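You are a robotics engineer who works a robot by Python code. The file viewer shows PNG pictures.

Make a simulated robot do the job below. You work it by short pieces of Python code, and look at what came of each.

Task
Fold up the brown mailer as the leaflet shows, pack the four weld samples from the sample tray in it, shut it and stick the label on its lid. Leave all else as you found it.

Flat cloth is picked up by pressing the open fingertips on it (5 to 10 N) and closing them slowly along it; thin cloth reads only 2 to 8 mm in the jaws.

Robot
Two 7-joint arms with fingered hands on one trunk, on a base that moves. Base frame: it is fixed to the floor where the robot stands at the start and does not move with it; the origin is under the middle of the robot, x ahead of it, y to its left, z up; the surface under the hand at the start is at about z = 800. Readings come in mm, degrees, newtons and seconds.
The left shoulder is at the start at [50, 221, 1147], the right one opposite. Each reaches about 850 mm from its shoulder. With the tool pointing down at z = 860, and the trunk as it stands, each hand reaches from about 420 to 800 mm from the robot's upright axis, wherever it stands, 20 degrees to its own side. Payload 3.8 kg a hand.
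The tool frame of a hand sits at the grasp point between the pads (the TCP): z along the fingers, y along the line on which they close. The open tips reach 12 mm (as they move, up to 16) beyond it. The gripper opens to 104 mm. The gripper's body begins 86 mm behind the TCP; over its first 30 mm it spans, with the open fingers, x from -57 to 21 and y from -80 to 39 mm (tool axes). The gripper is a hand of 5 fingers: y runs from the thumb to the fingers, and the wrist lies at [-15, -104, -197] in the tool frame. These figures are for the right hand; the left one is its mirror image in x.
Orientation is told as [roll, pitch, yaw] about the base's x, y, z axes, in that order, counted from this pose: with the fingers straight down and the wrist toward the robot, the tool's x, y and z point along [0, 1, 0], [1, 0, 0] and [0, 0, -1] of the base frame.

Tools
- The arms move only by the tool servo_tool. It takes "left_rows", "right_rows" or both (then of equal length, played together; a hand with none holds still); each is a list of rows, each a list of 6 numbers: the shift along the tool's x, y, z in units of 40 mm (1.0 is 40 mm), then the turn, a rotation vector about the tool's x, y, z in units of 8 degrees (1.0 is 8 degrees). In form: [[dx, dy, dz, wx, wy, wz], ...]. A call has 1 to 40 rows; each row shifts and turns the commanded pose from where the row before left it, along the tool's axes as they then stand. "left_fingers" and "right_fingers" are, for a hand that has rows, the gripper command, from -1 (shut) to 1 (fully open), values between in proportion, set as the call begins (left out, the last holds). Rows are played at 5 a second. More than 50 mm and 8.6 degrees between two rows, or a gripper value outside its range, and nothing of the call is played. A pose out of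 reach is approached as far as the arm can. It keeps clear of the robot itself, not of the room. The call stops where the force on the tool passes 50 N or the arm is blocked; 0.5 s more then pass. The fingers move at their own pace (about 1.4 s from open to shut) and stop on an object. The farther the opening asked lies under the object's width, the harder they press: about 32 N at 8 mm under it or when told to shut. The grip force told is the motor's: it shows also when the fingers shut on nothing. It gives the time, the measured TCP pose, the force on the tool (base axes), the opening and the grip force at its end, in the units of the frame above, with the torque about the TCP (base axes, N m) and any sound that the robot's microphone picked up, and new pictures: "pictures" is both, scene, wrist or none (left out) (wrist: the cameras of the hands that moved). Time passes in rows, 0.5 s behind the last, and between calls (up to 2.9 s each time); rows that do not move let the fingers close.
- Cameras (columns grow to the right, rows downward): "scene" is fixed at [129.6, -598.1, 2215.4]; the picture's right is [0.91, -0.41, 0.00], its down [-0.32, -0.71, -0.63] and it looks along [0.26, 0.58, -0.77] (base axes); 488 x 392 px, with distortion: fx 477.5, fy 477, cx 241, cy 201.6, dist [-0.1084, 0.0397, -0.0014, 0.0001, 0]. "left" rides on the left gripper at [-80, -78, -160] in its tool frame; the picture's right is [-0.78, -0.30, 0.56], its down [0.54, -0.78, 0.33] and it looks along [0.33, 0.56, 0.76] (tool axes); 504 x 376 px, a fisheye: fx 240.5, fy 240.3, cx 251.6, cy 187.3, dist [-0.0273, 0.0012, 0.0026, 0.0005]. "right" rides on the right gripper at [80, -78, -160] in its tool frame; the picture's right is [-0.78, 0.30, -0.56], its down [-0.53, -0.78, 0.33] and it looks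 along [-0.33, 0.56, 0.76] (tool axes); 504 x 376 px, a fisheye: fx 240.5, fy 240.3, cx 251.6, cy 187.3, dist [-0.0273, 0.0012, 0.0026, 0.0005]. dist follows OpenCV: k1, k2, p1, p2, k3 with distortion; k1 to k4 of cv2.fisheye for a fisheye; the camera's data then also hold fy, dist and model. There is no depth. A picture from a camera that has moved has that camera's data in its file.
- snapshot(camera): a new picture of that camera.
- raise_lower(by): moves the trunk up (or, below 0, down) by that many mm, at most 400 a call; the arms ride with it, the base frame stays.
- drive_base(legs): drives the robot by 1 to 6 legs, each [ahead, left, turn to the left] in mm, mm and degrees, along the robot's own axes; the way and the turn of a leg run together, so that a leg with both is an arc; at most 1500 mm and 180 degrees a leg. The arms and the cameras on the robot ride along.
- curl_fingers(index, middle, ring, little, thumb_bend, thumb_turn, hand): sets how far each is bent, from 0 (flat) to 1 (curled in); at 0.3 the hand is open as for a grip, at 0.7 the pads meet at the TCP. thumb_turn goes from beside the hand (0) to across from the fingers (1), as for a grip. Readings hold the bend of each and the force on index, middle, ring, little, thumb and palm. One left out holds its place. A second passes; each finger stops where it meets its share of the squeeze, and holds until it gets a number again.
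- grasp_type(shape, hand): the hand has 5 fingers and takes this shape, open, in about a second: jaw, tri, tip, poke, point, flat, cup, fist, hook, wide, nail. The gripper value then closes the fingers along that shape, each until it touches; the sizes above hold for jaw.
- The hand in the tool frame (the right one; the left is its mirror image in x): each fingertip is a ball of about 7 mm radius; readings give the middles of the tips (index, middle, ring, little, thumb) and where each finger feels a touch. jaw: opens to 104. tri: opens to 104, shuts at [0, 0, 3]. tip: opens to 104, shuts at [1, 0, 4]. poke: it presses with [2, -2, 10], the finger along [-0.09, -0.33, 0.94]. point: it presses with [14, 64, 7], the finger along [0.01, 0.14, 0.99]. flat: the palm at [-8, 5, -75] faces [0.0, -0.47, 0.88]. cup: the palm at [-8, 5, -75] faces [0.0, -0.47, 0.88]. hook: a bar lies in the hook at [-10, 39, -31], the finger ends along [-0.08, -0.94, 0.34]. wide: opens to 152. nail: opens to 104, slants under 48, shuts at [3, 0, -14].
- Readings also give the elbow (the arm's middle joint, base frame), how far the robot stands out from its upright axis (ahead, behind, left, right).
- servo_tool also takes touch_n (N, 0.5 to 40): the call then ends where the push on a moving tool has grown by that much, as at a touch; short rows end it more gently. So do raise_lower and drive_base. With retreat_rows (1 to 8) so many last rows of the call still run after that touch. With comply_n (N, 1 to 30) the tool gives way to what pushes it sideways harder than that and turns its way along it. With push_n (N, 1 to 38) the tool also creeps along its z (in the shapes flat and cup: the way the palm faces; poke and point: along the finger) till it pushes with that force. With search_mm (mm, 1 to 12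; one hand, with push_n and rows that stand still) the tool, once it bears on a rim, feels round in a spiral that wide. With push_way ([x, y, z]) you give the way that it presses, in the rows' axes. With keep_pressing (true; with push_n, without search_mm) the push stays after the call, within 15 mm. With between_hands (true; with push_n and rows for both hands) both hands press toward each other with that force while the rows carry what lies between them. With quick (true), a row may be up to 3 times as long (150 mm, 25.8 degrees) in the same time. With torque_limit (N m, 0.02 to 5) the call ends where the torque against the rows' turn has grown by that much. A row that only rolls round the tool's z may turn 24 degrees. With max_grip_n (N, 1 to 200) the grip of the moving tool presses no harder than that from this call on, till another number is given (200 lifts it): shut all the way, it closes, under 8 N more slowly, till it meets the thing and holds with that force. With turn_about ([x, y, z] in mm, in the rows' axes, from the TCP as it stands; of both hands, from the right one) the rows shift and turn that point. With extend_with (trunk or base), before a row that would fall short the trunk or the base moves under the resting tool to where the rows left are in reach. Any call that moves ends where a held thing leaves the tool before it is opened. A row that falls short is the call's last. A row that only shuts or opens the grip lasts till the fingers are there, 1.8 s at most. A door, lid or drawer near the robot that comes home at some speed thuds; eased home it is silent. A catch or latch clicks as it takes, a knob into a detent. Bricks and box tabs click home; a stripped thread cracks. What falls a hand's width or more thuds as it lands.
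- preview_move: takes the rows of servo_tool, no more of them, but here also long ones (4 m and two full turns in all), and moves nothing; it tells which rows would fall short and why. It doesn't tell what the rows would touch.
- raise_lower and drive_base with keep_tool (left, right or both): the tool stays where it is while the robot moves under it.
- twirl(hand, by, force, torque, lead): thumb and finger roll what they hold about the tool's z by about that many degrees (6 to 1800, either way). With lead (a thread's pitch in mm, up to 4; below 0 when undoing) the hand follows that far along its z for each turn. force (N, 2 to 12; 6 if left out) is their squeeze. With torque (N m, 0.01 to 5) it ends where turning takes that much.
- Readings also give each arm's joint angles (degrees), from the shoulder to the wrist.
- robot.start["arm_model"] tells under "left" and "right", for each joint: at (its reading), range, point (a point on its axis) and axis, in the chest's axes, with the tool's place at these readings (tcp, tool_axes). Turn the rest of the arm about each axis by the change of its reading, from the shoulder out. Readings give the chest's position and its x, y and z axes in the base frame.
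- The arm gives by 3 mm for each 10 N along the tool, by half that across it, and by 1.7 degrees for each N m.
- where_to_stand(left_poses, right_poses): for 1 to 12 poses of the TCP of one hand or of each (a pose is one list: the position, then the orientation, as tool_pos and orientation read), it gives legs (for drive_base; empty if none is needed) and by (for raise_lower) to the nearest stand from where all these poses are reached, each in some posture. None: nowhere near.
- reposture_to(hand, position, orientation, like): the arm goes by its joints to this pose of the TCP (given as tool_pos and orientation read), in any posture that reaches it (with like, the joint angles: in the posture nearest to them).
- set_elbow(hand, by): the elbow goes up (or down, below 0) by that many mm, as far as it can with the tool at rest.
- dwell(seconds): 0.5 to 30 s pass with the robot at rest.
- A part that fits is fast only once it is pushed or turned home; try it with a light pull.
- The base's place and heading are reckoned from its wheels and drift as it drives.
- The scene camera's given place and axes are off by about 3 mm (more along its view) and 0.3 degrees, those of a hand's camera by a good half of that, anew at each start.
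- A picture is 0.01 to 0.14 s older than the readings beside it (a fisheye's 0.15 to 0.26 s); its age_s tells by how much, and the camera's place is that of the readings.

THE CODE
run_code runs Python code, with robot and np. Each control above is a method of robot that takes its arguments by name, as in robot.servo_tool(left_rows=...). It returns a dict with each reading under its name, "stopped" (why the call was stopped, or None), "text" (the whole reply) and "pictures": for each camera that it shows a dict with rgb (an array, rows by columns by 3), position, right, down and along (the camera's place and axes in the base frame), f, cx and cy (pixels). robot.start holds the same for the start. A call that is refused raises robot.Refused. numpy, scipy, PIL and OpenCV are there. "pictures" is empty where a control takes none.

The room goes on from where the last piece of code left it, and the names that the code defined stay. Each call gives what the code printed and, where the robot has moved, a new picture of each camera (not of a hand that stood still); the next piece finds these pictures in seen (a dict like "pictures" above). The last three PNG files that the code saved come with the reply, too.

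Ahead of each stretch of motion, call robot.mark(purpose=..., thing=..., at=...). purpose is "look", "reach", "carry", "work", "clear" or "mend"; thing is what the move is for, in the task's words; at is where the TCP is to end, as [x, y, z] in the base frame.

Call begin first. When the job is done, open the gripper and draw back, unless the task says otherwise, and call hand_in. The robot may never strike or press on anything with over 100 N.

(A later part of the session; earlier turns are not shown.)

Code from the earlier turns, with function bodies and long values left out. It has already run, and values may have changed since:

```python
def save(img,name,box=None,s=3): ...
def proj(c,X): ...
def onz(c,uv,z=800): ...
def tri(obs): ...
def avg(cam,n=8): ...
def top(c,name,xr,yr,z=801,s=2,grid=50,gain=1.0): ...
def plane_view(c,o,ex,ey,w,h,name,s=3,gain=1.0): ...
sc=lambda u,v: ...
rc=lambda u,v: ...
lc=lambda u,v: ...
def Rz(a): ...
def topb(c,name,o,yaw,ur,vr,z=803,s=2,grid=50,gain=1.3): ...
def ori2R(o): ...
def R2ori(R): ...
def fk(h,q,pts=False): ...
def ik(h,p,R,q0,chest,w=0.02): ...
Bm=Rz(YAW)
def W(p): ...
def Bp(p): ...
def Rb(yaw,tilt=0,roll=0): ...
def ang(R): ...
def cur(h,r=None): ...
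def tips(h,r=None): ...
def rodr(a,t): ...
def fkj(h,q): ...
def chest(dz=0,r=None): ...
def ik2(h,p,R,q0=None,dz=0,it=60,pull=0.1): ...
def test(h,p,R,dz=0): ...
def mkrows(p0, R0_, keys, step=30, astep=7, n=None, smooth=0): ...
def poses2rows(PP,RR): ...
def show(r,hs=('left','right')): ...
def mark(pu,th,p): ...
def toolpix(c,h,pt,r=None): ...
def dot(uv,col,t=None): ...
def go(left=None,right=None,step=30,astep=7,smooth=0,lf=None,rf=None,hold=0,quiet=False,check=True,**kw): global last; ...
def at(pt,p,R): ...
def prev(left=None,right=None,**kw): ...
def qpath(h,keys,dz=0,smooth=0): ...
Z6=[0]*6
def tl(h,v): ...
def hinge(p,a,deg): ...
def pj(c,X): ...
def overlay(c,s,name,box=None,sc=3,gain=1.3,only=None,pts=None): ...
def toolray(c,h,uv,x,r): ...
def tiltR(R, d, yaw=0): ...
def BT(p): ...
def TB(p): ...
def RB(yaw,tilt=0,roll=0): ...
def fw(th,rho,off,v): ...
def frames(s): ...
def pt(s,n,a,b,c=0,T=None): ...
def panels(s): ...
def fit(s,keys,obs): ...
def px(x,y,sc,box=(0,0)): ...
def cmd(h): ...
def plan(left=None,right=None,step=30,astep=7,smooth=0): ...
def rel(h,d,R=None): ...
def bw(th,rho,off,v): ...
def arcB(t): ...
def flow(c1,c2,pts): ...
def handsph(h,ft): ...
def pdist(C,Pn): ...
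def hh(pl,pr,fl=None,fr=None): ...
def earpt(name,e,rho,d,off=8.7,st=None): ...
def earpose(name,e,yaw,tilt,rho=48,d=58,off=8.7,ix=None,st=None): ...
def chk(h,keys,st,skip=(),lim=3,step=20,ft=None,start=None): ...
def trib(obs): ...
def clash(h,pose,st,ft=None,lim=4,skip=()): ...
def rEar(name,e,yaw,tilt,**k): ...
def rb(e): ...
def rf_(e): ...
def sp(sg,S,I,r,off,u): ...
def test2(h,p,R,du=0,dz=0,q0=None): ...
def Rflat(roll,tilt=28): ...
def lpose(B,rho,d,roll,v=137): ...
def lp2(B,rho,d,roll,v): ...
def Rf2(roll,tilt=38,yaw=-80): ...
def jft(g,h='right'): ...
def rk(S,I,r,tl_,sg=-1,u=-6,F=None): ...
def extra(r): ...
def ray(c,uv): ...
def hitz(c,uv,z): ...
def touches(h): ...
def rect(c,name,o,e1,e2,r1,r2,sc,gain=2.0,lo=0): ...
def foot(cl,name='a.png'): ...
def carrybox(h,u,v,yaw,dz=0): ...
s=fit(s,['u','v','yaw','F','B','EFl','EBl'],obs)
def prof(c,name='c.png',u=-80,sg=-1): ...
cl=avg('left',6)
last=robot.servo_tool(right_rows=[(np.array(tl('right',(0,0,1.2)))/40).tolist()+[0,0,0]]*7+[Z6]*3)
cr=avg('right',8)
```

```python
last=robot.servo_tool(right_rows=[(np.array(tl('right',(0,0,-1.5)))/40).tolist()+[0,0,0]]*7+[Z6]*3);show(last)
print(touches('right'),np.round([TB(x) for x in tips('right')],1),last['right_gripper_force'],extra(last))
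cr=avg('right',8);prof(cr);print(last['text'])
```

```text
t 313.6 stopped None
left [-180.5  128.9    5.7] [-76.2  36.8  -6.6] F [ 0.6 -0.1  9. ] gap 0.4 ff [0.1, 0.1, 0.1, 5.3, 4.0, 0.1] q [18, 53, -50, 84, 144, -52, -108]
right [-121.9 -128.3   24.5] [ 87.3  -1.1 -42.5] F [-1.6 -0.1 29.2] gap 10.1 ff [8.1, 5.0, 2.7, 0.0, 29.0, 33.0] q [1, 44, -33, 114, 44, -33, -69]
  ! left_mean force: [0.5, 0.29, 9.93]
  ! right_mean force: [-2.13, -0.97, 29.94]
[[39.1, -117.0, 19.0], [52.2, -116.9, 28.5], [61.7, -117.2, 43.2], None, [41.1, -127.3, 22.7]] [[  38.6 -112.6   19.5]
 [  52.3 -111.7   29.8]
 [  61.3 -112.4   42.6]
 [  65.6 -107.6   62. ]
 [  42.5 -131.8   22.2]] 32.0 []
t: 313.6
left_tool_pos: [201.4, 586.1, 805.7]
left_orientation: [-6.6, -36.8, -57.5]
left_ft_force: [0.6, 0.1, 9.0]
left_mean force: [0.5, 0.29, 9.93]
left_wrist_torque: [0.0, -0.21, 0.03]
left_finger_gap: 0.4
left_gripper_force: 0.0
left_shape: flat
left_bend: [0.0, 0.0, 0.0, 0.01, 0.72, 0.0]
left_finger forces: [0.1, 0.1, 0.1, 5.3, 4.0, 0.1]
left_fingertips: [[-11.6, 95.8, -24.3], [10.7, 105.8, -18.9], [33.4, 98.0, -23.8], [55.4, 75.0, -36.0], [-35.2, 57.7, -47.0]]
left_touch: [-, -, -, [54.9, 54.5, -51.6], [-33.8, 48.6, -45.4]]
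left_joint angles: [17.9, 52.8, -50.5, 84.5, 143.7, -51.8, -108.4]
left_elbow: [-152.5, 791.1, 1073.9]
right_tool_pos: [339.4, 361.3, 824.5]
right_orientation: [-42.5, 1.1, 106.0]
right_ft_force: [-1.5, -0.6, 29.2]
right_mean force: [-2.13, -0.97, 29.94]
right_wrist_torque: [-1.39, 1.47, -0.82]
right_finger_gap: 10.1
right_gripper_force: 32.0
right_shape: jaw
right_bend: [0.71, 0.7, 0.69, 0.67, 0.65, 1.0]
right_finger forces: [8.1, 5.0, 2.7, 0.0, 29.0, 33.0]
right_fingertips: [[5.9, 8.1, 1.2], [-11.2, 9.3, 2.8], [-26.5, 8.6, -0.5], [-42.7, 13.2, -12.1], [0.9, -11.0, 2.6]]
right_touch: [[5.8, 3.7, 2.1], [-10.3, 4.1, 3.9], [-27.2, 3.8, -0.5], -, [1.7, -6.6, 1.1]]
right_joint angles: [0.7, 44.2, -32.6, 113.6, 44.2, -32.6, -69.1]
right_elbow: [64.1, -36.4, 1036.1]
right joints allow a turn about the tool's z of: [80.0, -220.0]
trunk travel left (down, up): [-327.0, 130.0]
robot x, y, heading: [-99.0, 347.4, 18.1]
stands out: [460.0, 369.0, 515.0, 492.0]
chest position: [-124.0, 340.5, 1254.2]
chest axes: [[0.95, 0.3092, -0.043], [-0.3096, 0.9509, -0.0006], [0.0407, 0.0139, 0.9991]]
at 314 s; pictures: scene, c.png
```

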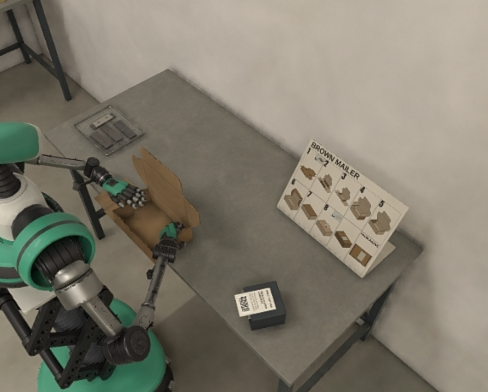

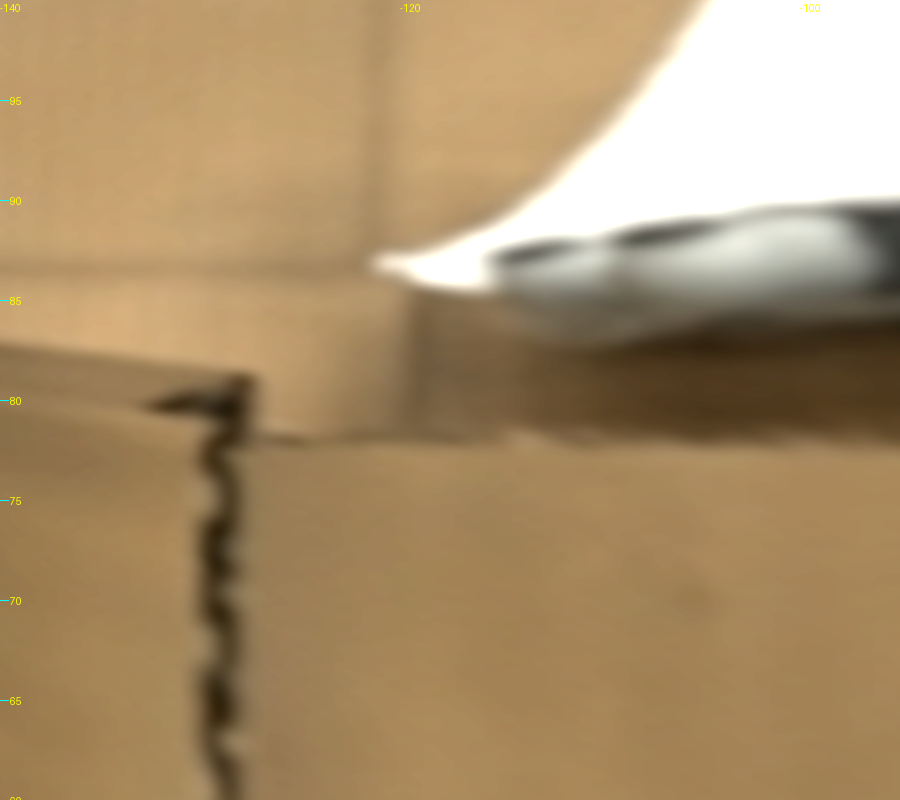

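```python
p,R=cur('right')
k=(p+[0,1,9],RB(90,0,-42))
mark('clear','mailer right inner wall',k[0])
go(right=[rel('right',(0,0,1))+(0.5,),k],step=6,rf=-0.4,hold=3)
show(last,['left']);print(touches('right'),np.round([TB(x) for x in tips('right')],1),extra(last))
cr=avg('right',8);prof(cr);cl=avg('left',6);overlay(cl,s,'a.png',box=(220,50,325,155),sc=9,gain=1.6,only=['Sr','str','Ir','F'])
```

```text
t 317.5 stopped None
right [-121.4 -128.7   33.7] [ 89.4   1.2 -42.7] F [-0.4  1.3  0.9] gap 32.8 ff [1.1, 0.0, 0.0, 0.0, 0.1, 0.0] q [2, 48, -34, 114, 51, -30, -72]
  ! left_mean force: [-1.15, 0.29, 10.32]
  ! right_mean force: [-0.5, 0.67, 0.37]
t 317.5 stopped None
left [-179.3  129.4    4.8] [-76.2  36.9  -6.4] F [-1.5  0.7 10.8] gap 0.4 ff [0.0, 0.0, 0.1, 6.9, 3.6, 0.0] q [18, 53, -50, 85, 144, -52, -109]
  ! left_mean force: [-1.15, 0.29, 10.32]
  ! right_mean force: [-0.5, 0.67, 0.37]
[[40.6, -103.1, 26.0], None, None, None, None] [[  40.6  -97.8   26.9]
 [  53.2  -98.3   38.8]
 [  62.8  -97.9   53. ]
 [  65.4  -96.8   71.8]
 [  44.7 -145.1   30.7]] []
at 317 s; pictures: scene, right, c.png, a.png
```

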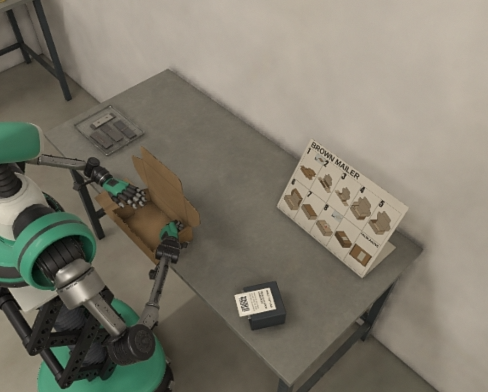

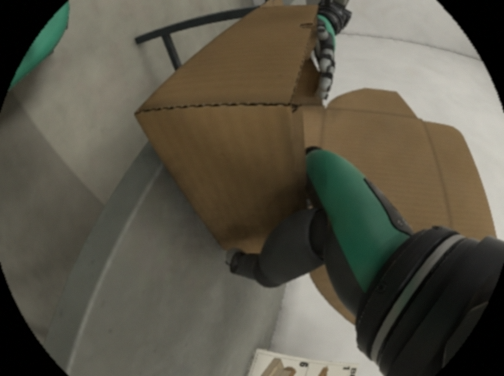

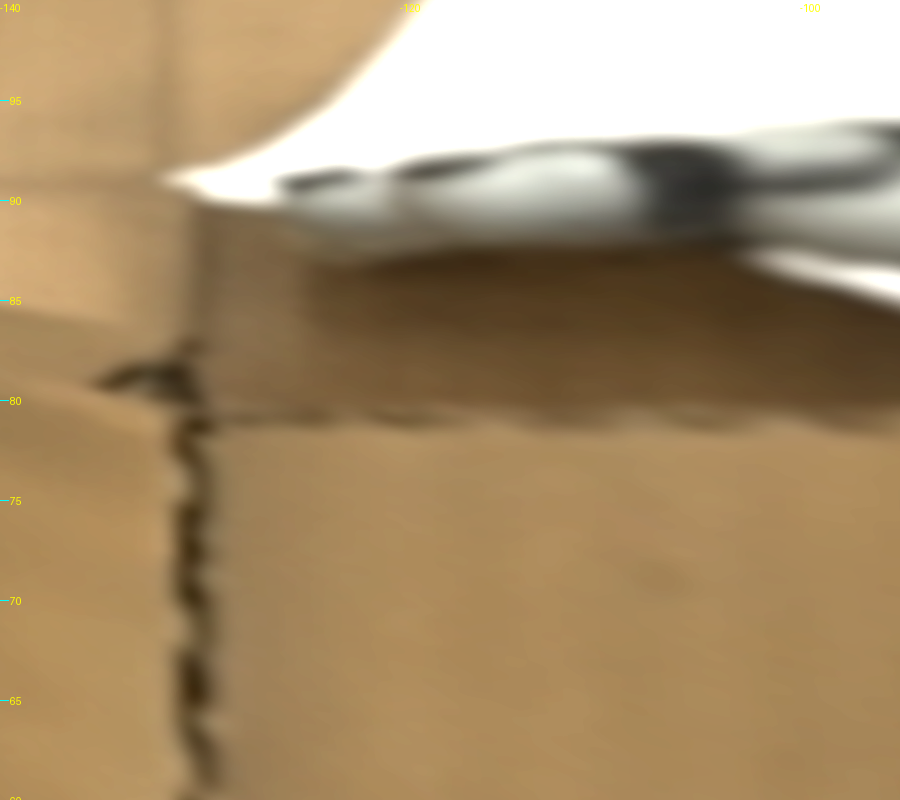

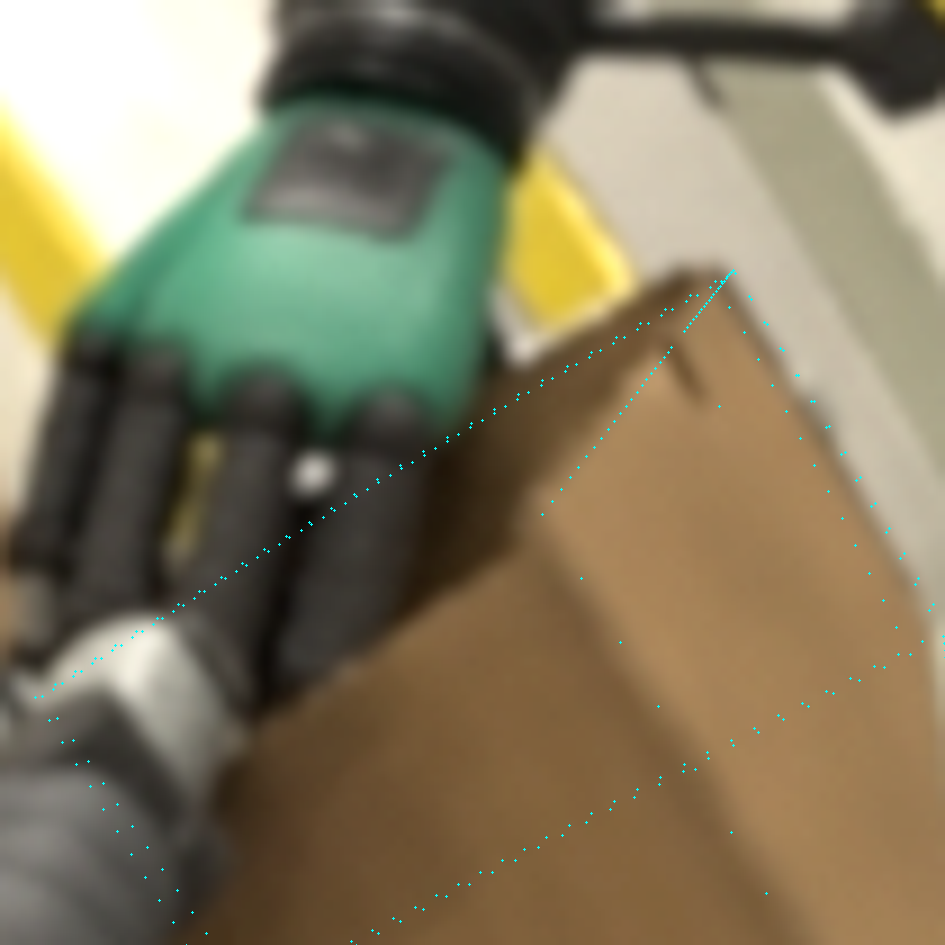

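```python
mark('work','mailer right inner wall',cur('right')[0]-[0,0,8])
go(right=[rel('right',(0,2,-6))],step=4)
last=robot.servo_tool(right_rows=[Z6]*8,push_n=11,push_way=tl('right',(0,0,-1)));show(last,['right'])
cr=avg('right',6);prof(cr,'a.png')
for i in range(2):
    last=robot.servo_tool(right_rows=[Z6]*8,right_fingers=-1,max_grip_n=12);show(last,['right'])
    print(touches('right'),last['right_gripper_force'],extra(last))
cr=avg('right',6);prof(cr)
```

```text
t 318.2 stopped None
right [-121.4 -127.8   28.4] [ 89.4   1.2 -42.6] F [0. 1. 3.] gap 32.1 ff [0.8, 0.0, 0.1, 0.1, 0.0, 1.5] q [3, 47, -35, 113, 51, -30, -72]
t 320.3 stopped None
right [-122.9 -125.1   25.8] [ 89.3   1.  -42. ] F [-0.3  1.8 10.6] gap 32.3 ff [0.5, 0.0, 0.0, 0.0, 0.1, 9.4] q [3, 47, -35, 113, 51, -30, -72]
  ! left_mean force: [-0.39, 0.06, 12.17]
  ! right_mean force: [-0.28, 0.96, 8.88]
t 323.2 stopped None
right [-121.5 -126.8   25. ] [ 88.5   0.2 -41.9] F [-0.7 -0.5 11.1] gap 20.4 ff [0.5, 0.8, 0.0, 0.1, 8.6, 14.1] q [3, 46, -34, 113, 48, -31, -71]
  ! left_mean force: [-0.31, 0.28, 9.43]
  ! right_mean force: [-0.68, -0.17, 10.53]
[[40.3, -109.4, 18.4], [52.4, -111.2, 29.4], None, None, [42.2, -127.7, 22.6]] 12.6 []
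t 325.0 stopped None
right [-121.4 -126.8   25. ] [ 88.5   0.2 -41.9] F [-1.7 -0.9 10.3] gap 19.9 ff [0.4, 0.7, 0.1, 0.0, 8.8, 14.0] q [2, 46, -34, 113, 48, -31, -71]
  ! left_mean force: [-0.61, 0.17, 10.19]
  ! right_mean force: [-0.61, -0.7, 10.43]
[[39.2, -109.8, 18.3], [53.3, -109.9, 29.1], None, None, [43.0, -127.5, 22.9]] 12.4 []
at 325 s; pictures: scene, right, a.png, c.png
```

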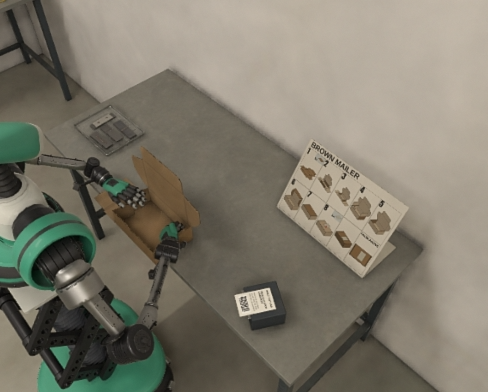

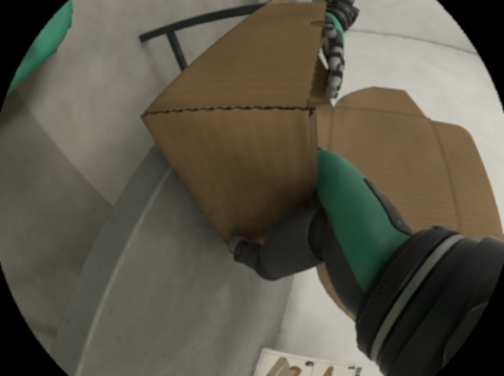

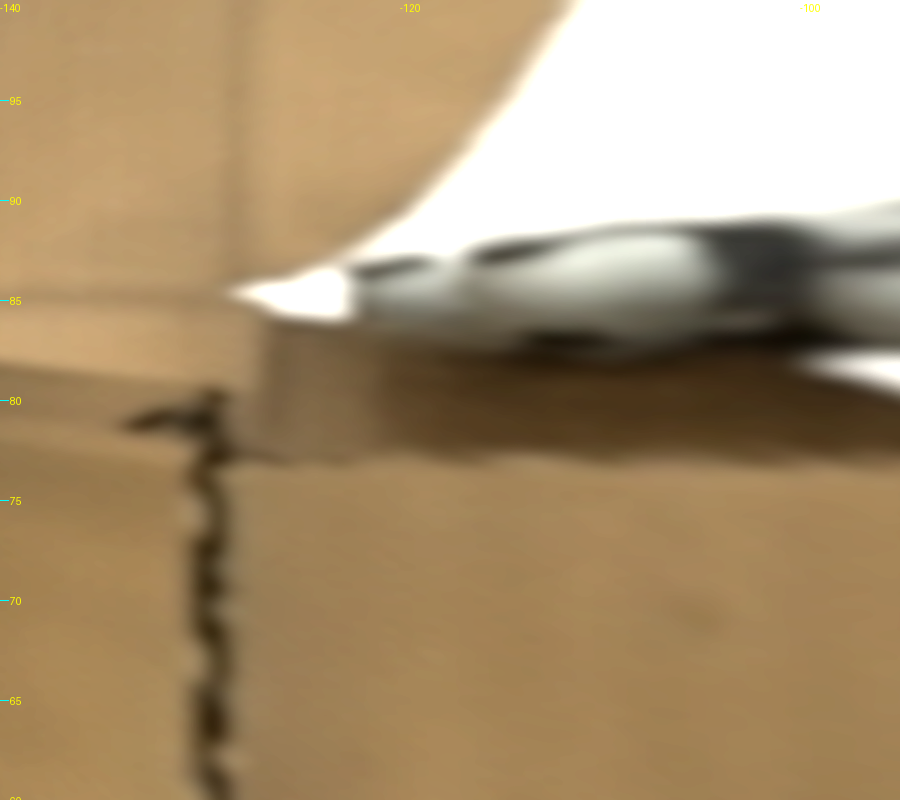

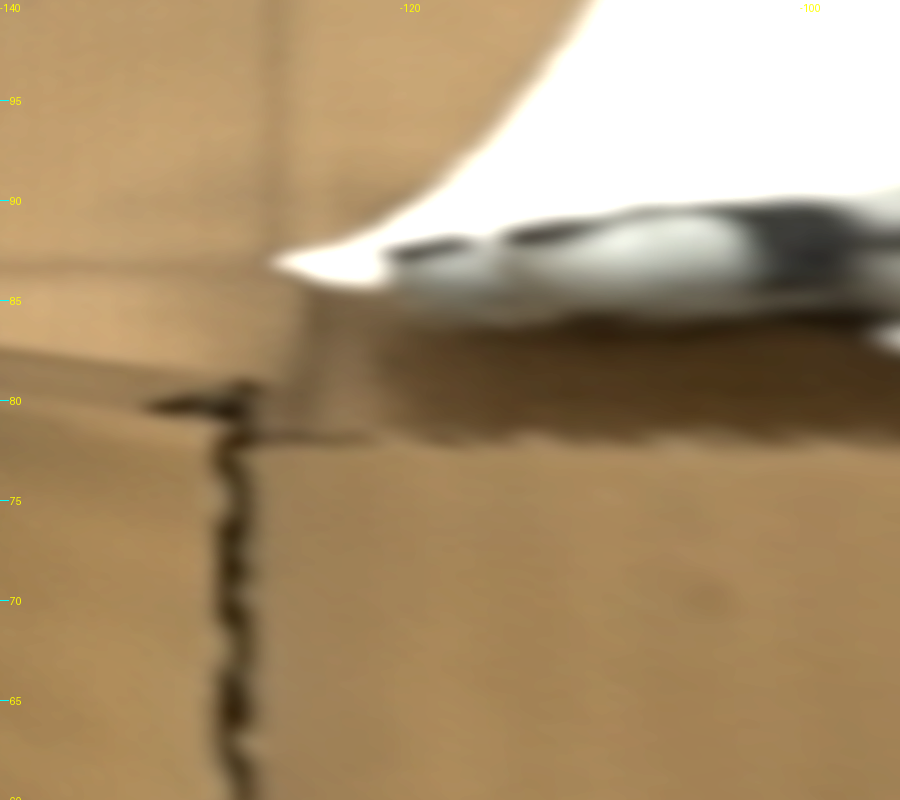

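```python
print(last['right_bend'])
last=robot.curl_fingers(index=.72,middle=.72,hand='right');print(last['right_finger forces'],last['right_bend'],touches('right'),extra(last))
for i in range(2):
    last=robot.dwell(seconds=1.0);print(last['right_finger forces'],last['right_bend'],touches('right'),extra(last))
cr=avg('right',6);prof(cr)
```

```text
[0.64, 0.64, 0.66, 0.64, 0.64, 1.0]
[2.4, 0.7, 0.0, 0.0, 9.4, 12.5] [0.66, 0.66, 0.65, 0.64, 0.64, 1.0] [[39.4, -111.0, 16.3], [53.8, -112.0, 29.2], None, None, [42.5, -127.7, 23.3]] []
[2.4, 0.7, 0.1, 0.1, 9.1, 12.3] [0.66, 0.66, 0.65, 0.64, 0.64, 1.0] [[39.0, -111.1, 16.7], [52.9, -112.5, 29.3], None, None, [42.9, -128.2, 23.1]] []
[2.4, 0.6, 0.0, 0.0, 9.2, 12.7] [0.66, 0.66, 0.65, 0.64, 0.64, 1.0] [[39.3, -111.5, 16.6], [53.5, -111.6, 29.8], None, None, [43.5, -127.9, 23.0]] []
at 328 s; pictures: scene, right, c.png
```

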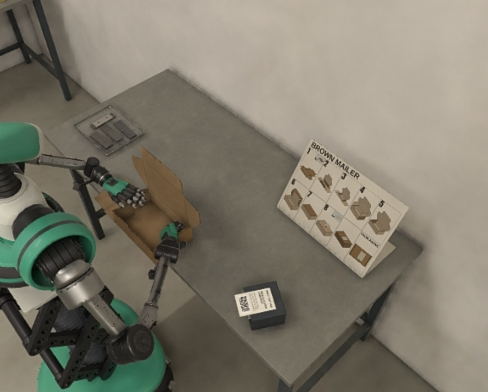

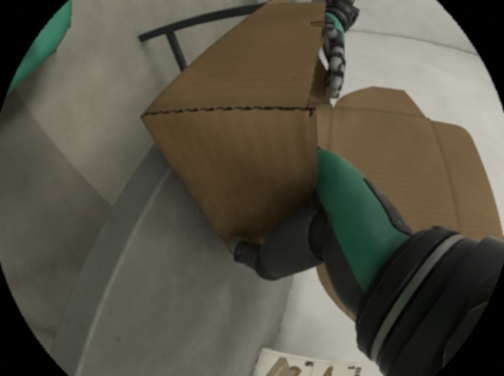

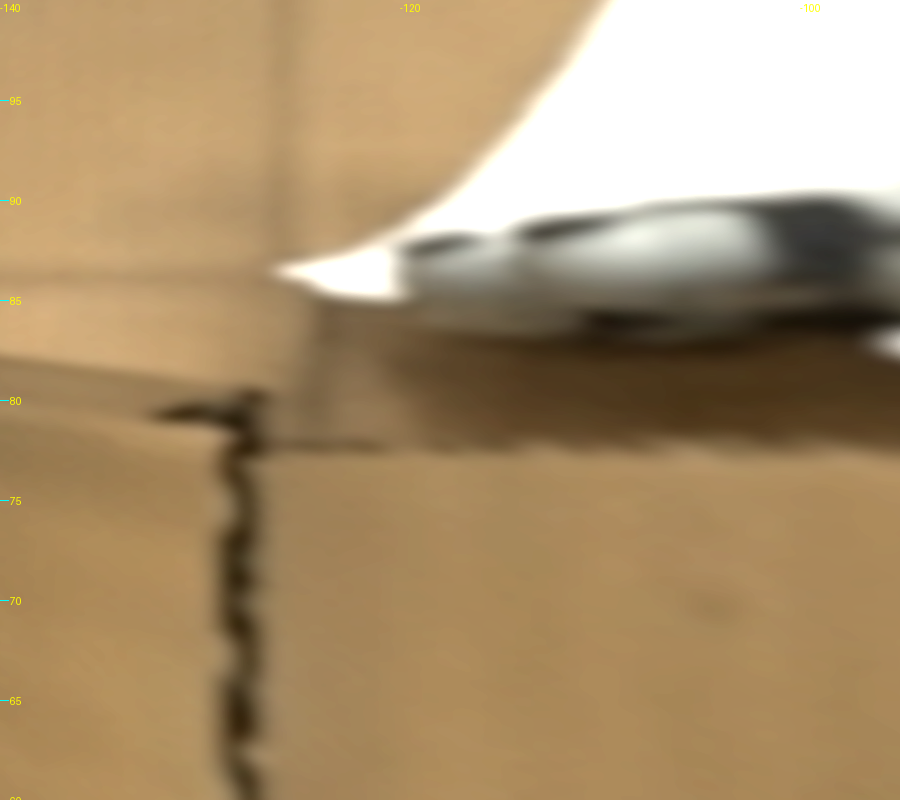

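```python
cs=avg('scene');cl=avg('left');cr=avg('right')
overlay(cs,s,'a.png',box=(70,110,270,310),sc=5)
overlay(cl,None,'b.png',sc=2,gain=1.5)
overlay(cr,None,'c.png',sc=2,gain=1.5)
print(touches('right'),TB(cur('right')[0]))
```

```text
[[39.3, -111.5, 16.6], [53.5, -111.6, 29.8], None, None, [43.5, -127.9, 23.0]] [  42.30155243 -118.86073709   25.2       ]
at 328 s; pictures: a.png, b.png, c.png
```

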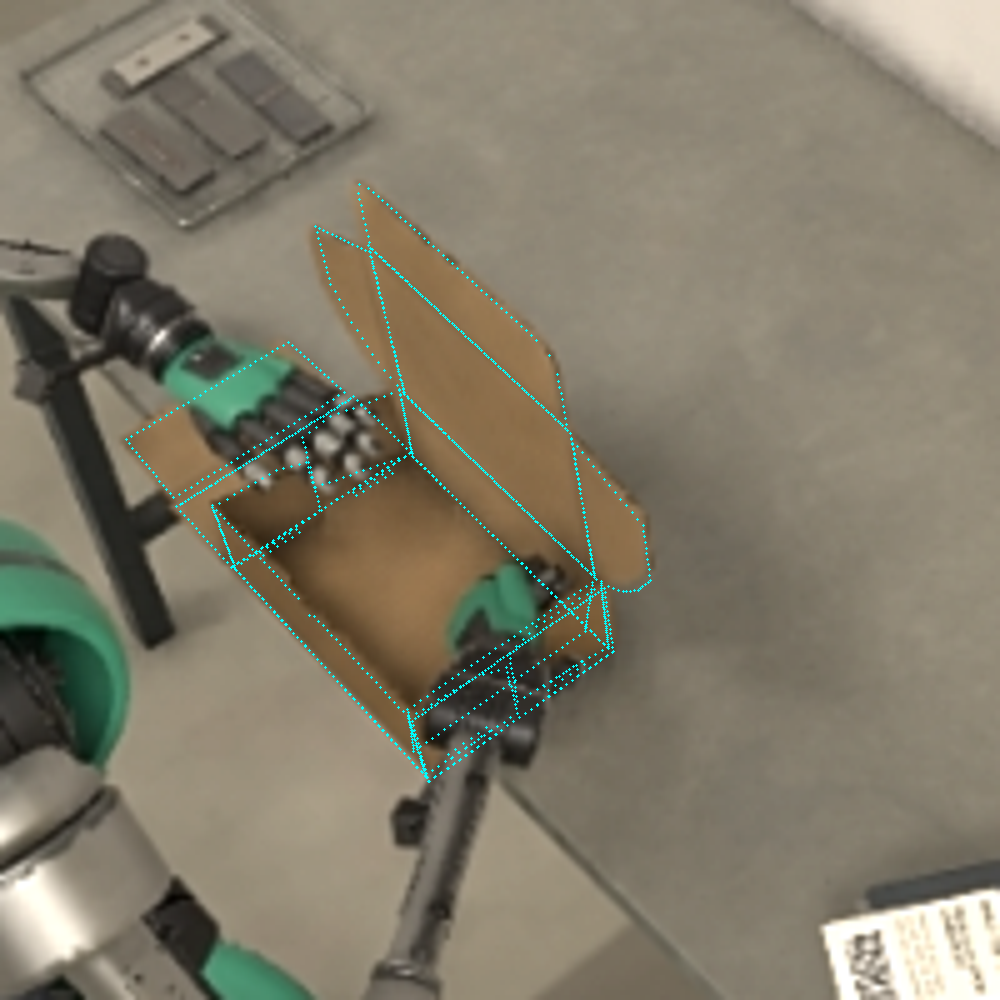

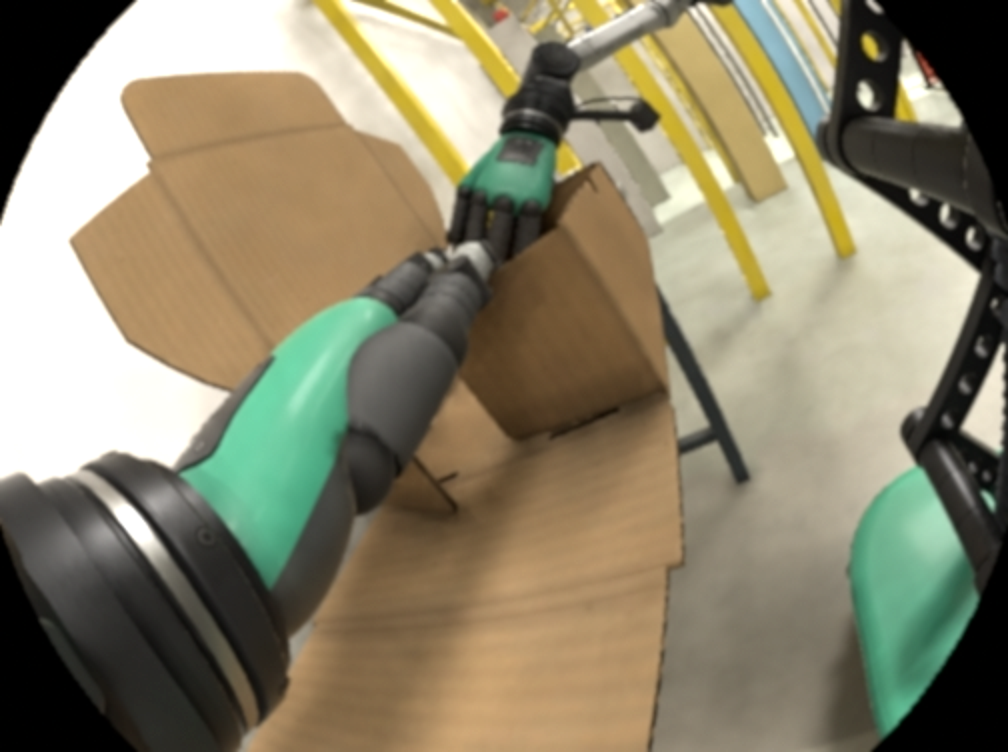

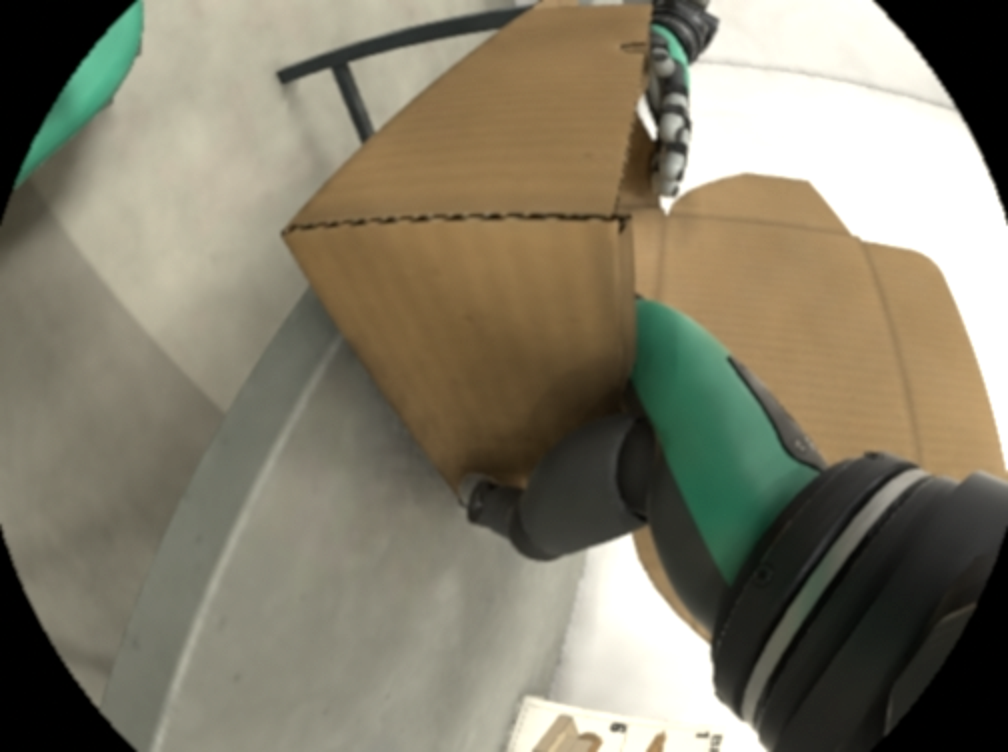

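```python
mark('work','right inner wall: tabs into the slots',cur('right')[0])
last=robot.servo_tool(right_rows=[Z6],max_grip_n=40)
print(extra(last),last['right_finger forces'],touches('right'))
last=robot.curl_fingers(index=0.70,middle=0.70,hand='right')
print(extra(last),last['right_bend'],last['right_finger forces'],touches('right'));show(last,['right'])
```

```text
[] [2.2, 1.3, 0.0, 0.1, 9.8, 12.1] [[38.8, -110.9, 16.6], [54.4, -112.5, 28.7], None, None, [42.4, -127.8, 22.9]]
[] [0.67, 0.67, 0.65, 0.64, 0.64, 1.0] [3.2, 5.0, 0.0, 0.0, 11.4, 10.8] [[40.3, -111.6, 17.2], [53.7, -112.0, 27.2], None, None, [43.1, -127.8, 23.6]]
t 330.0 stopped None
right [-121.7 -125.    24.4] [ 89.    0.7 -41.9] F [-0.9  0.7 10.7] gap 11.0 ff [3.2, 5.0, 0.0, 0.0, 11.4, 10.8] q [3, 46, -35, 113, 50, -31, -72]
  ! left_mean force: [-0.23, -0.06, 7.9]
  ! right_mean force: [-0.88, 0.03, 10.84]
at 330 s; pictures: scene
```

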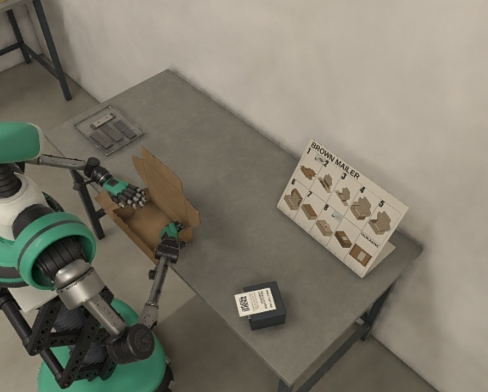

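```python
def rep(h='right'):
    print(extra(last),last[h+'_bend'],last[h+'_finger forces'],touches(h),'F',np.round(Bm.T@np.array(last.get(h+'_mean force',last[h+'_ft_force'])),1),'TCP',TB(cur(h)[0]).round(1), 'L',last['left_ft_force'])
go(right=[rel('right',(0,0,2))],hold=2,quiet=True);rep()
```

```text
[] [0.67, 0.67, 0.65, 0.64, 0.64, 1.0] [2.3, 3.8, 0.0, 0.0, 10.2, 11.3] [[41.7, -113.6, 17.8], [54.4, -113.9, 27.4], None, None, [43.0, -127.3, 22.6]] F [0.4 1.1 8.2] TCP [  41.9 -118.    24.9] L [-1.1, 0.4, 9.9]
at 331 s; pictures: scene
```

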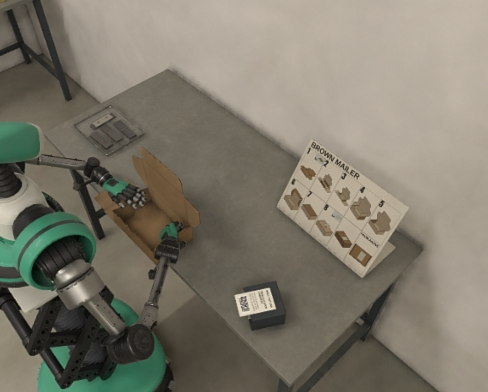

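```python
print(last['right_finger_gap'],last['right_fingertips'])
last=robot.curl_fingers(index=0.715,middle=0.715,hand='right');rep();print(last['right_finger_gap'],last['right_fingertips'])
```

```text
9.3 [[5.6, 9.7, 4.6], [-11.4, 8.9, 4.3], [-27.1, 13.2, -0.7], [-41.8, 17.1, -11.9], [0.2, -13.7, 1.6]]
[] [0.7, 0.7, 0.65, 0.64, 0.64, 1.0] [3.7, 2.7, 0.0, 0.0, 10.7, 12.2] [[39.9, -115.7, 16.6], [52.9, -114.9, 29.8], None, None, [42.7, -127.3, 22.6]] F [0.8 1.4 8. ] TCP [  42.4 -118.    24.9] L [-0.4, 0.1, 9.9]
7.6 [[7.1, 7.7, 3.4], [-10.6, 7.6, 3.7], [-27.1, 13.2, -0.7], [-41.8, 17.1, -11.9], [0.2, -13.7, 1.6]]
at 333 s; pictures: scene
```

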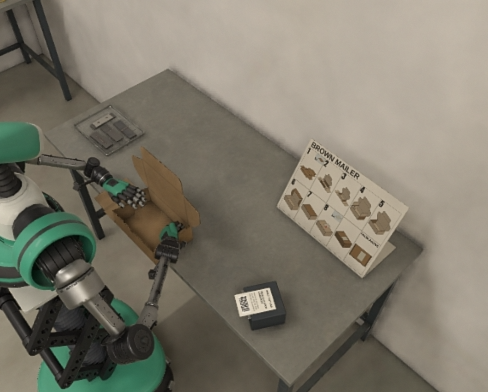

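```python
for i in range(3):
    go(right=[rel('right',(0,0,-3))],step=1.5,hold=1,quiet=True);rep();print(last['right_finger_gap'])
    if extra(last): break
```

```text
[] [0.7, 0.7, 0.65, 0.64, 0.64, 1.0] [3.7, 2.8, 0.0, 0.0, 11.6, 15.0] [[39.7, -115.1, 17.4], [52.8, -115.1, 29.3], None, None, [43.7, -127.3, 23.8]] F [ 0.4  0.4 13.8] TCP [  42.4 -117.8   24.5] L [-0.3, -0.3, 10.4]
7.6
[] [0.7, 0.7, 0.65, 0.64, 0.64, 1.0] [3.7, 2.6, 0.0, 0.1, 12.3, 17.9] [[39.6, -116.2, 17.9], [52.2, -116.7, 29.7], None, None, [43.5, -127.2, 23.2]] F [-2.3 -0.5 20.7] TCP [  41.8 -118.4   24.6] L [0.4, 0.0, 8.8]
7.6
[] [0.7, 0.7, 0.65, 0.64, 0.63, 1.0] [3.7, 2.5, 0.1, 0.0, 12.6, 19.8] [[40.5, -116.1, 17.3], [51.9, -116.3, 29.3], None, None, [42.6, -127.1, 22.4]] F [-1.4  0.7 23.9] TCP [  41.8 -118.3   24.3] L [0.2, 0.5, 8.6]
7.6
at 336 s; pictures: scene
```

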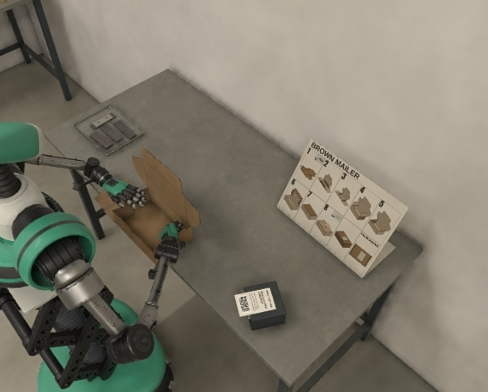

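```python
print(list(last.keys()))
cr=avg('right',12);cl=avg('left',12)
overlay(cr,None,'a.png',box=(250,70,370,190),sc=8,gain=1.6)
prof(cr,'b.png')
overlay(cl,None,'c.png',box=(180,60,360,280),sc=5,gain=1.8)
```

```text
['stopped', 'text', 't', 'left_tool_pos', 'left_orientation', 'left_ft_force', 'left_wrist_torque', 'left_finger_gap', 'left_gripper_force', 'left_shape', 'left_bend', 'left_finger forces', 'left_fingertips', 'left_touch', 'left_joint angles', 'left_elbow', 'right_tool_pos', 'right_orientation', 'right_ft_force', 'right_wrist_torque', 'right_finger_gap', 'right_gripper_force', 'right_shape', 'right_bend', 'right_finger forces', 'right_fingertips', 'right_touch', 'right_joint angles', 'right_elbow', "right joints allow a turn about the tool's z of", 'trunk travel left (down, up)', 'robot x, y, heading', 'stands out', 'chest position', 'chest axes', 'pictures']
at 336 s; pictures: a.png, b.png, c.png
```

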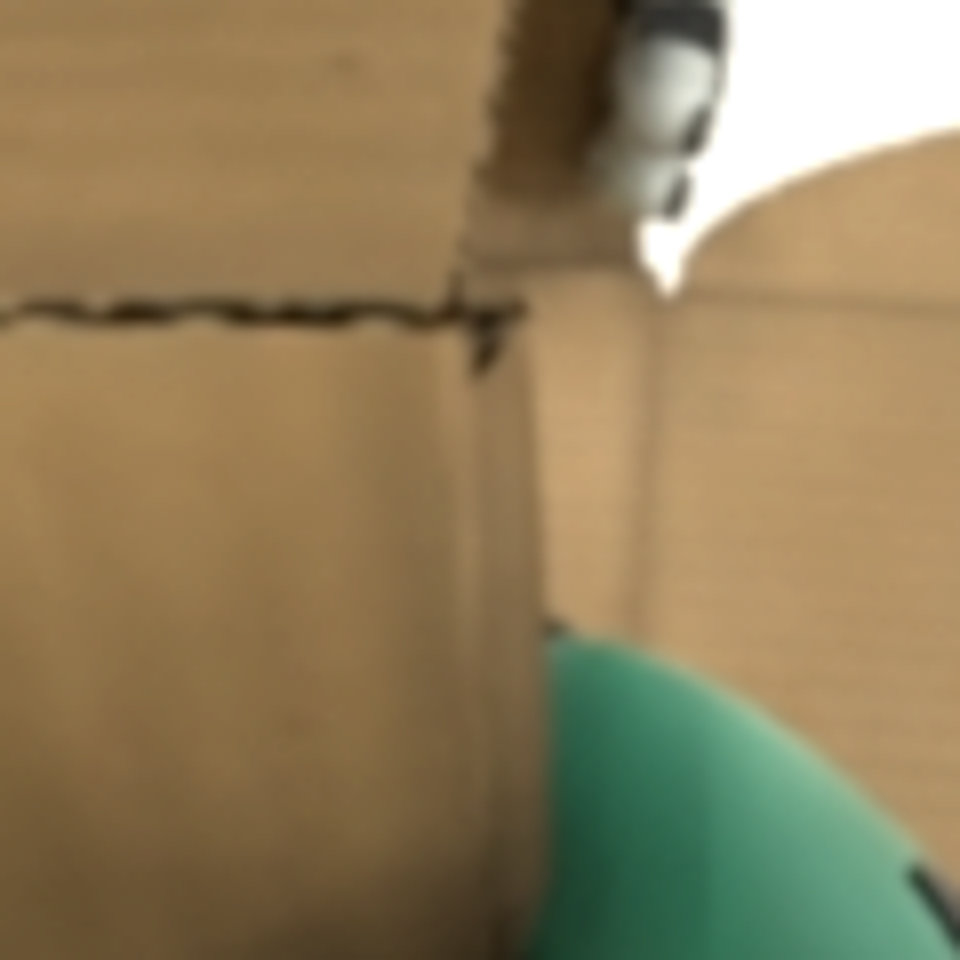

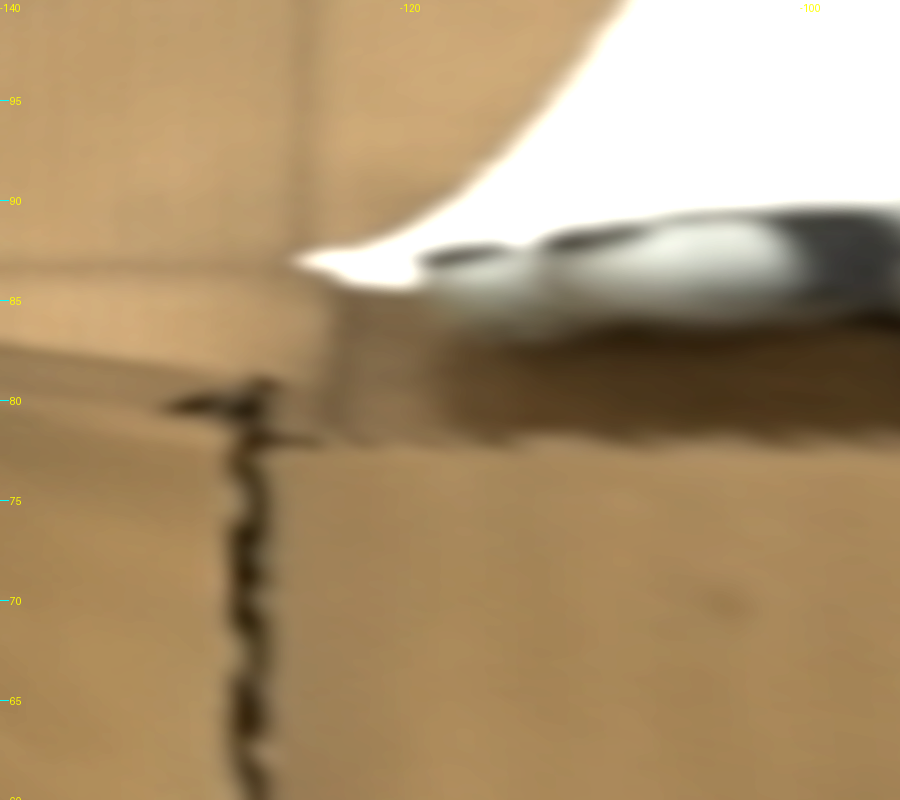

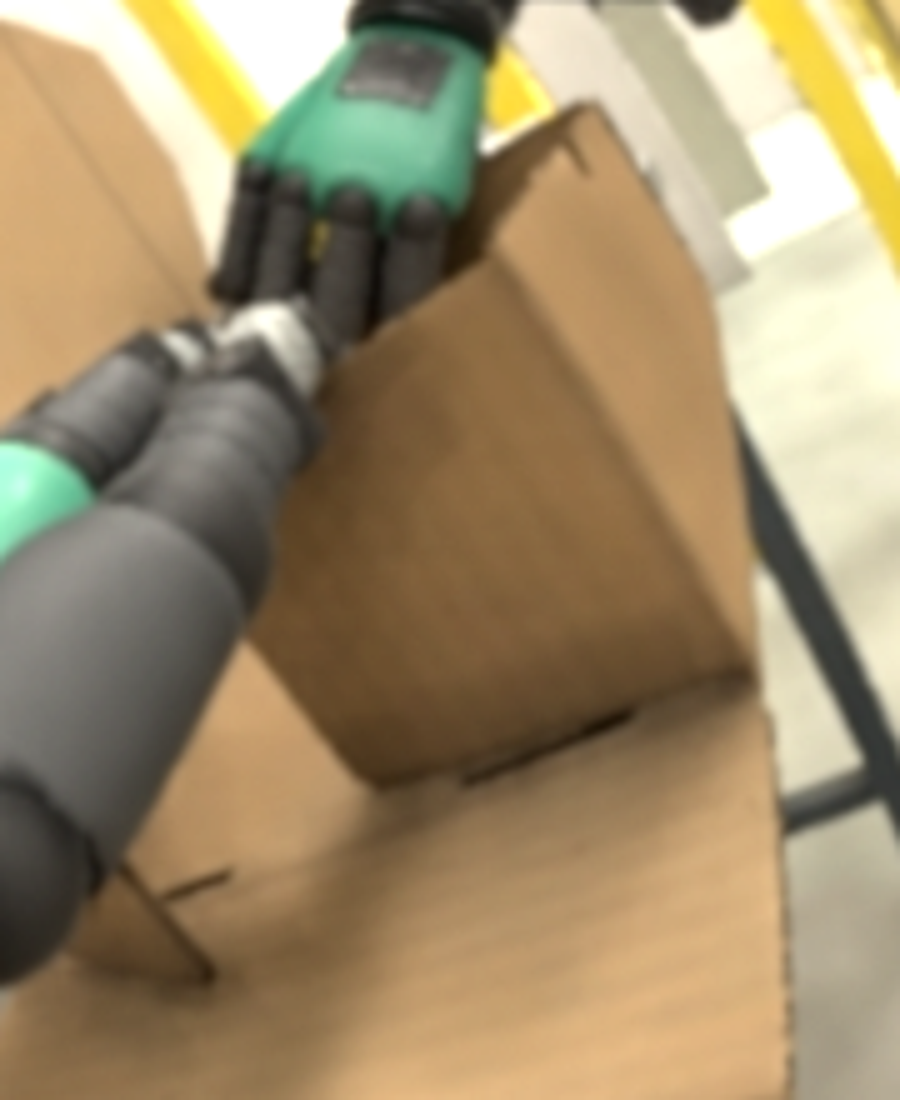

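```python
print(TB(Bp(cr['position'])))
last=robot.curl_fingers(index=0.66,middle=0.66,hand='right');rep();print(last['right_finger_gap'])
for i in range(4):
    go(right=[rel('right',(0,0,4))],step=2,hold=1,quiet=True);rep();print(last['right_finger_gap'])
    if last['right_finger forces'][0]+last['right_finger forces'][1]>0.5: break
```

```text
[-125.4934501  -193.88098187   89.4       ]
[] [0.67, 0.67, 0.65, 0.64, 0.64, 1.0] [0.1, 0.0, 0.0, 0.1, 10.1, 25.7] [None, None, None, None, [42.2, -128.0, 23.3]] F [-1.8 -0.3 24.1] TCP [  40.8 -119.9   23.5] L [0.7, -0.2, 8.0]
11.4
[] [0.67, 0.67, 0.65, 0.64, 0.64, 1.0] [0.0, 0.0, 0.0, 0.0, 9.5, 20.9] [None, None, None, None, [42.9, -128.0, 22.5]] F [-0.7  0.  17.1] TCP [  42.2 -119.4   23.9] L [1.1, 0.5, 8.2]
11.3
[] [0.67, 0.67, 0.65, 0.64, 0.64, 1.0] [0.0, 0.0, 0.1, 0.0, 9.4, 14.3] [None, None, None, None, [43.2, -126.4, 23.8]] F [ 0.4 -1.3  8.2] TCP [  42.1 -117.9   24.8] L [-1.0, 1.1, 12.6]
11.0
[] [0.67, 0.67, 0.65, 0.64, 0.64, 1.0] [0.0, 0.0, 0.1, 0.0, 8.8, 10.6] [None, None, None, None, [43.1, -126.4, 23.8]] F [ 2.  -1.1  3.9] TCP [  42.8 -119.7   25.3] L [-0.1, 0.0, 8.8]
10.7
[] [0.66, 0.66, 0.65, 0.64, 0.64, 1.0] [0.7, 0.4, 0.1, 0.1, 8.4, 5.5] [[42.1, -113.4, 21.4], [52.4, -114.7, 32.3], None, None, [43.5, -127.7, 25.9]] F [ 2.6 -2.4 -1.4] TCP [  42.9 -120.3   27.8] L [-0.8, -0.8, 9.5]
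10.6
at 342 s; pictures: scene, right
```

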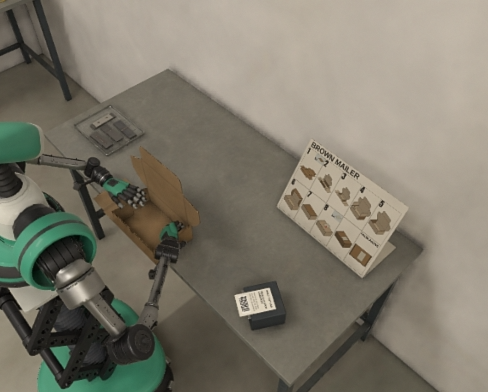

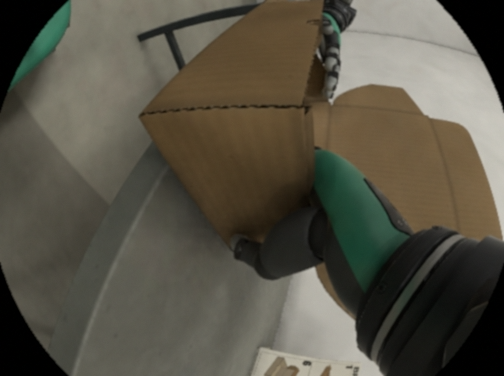

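```python
last=robot.curl_fingers(index=0.62,middle=0.62,ring=0.6,little=0.58,hand='right');rep();print(last['right_finger_gap'],last['right_fingertips'])
cr=avg('right',12);prof(cr,'b.png');overlay(cr,None,'a.png',box=(250,70,370,190),sc=8,gain=1.6)
```

```text
[] [0.64, 0.66, 0.6, 0.57, 0.63, 1.0] [1.6, 0.0, 0.0, 0.0, 8.1, 5.0] [[40.7, -112.9, 19.7], None, None, None, [43.0, -127.2, 24.6]] F [ 2.  -2.4 -1.1] TCP [  42.9 -120.3   27.9] L [-0.8, -0.6, 11.7]
11.2 [[8.1, 13.0, 4.7], [-10.1, 14.7, 1.3], [-27.2, 20.0, 0.8], [-42.7, 25.7, -11.9], [0.6, -11.8, 2.6]]
at 343 s; pictures: scene, b.png, a.png
```

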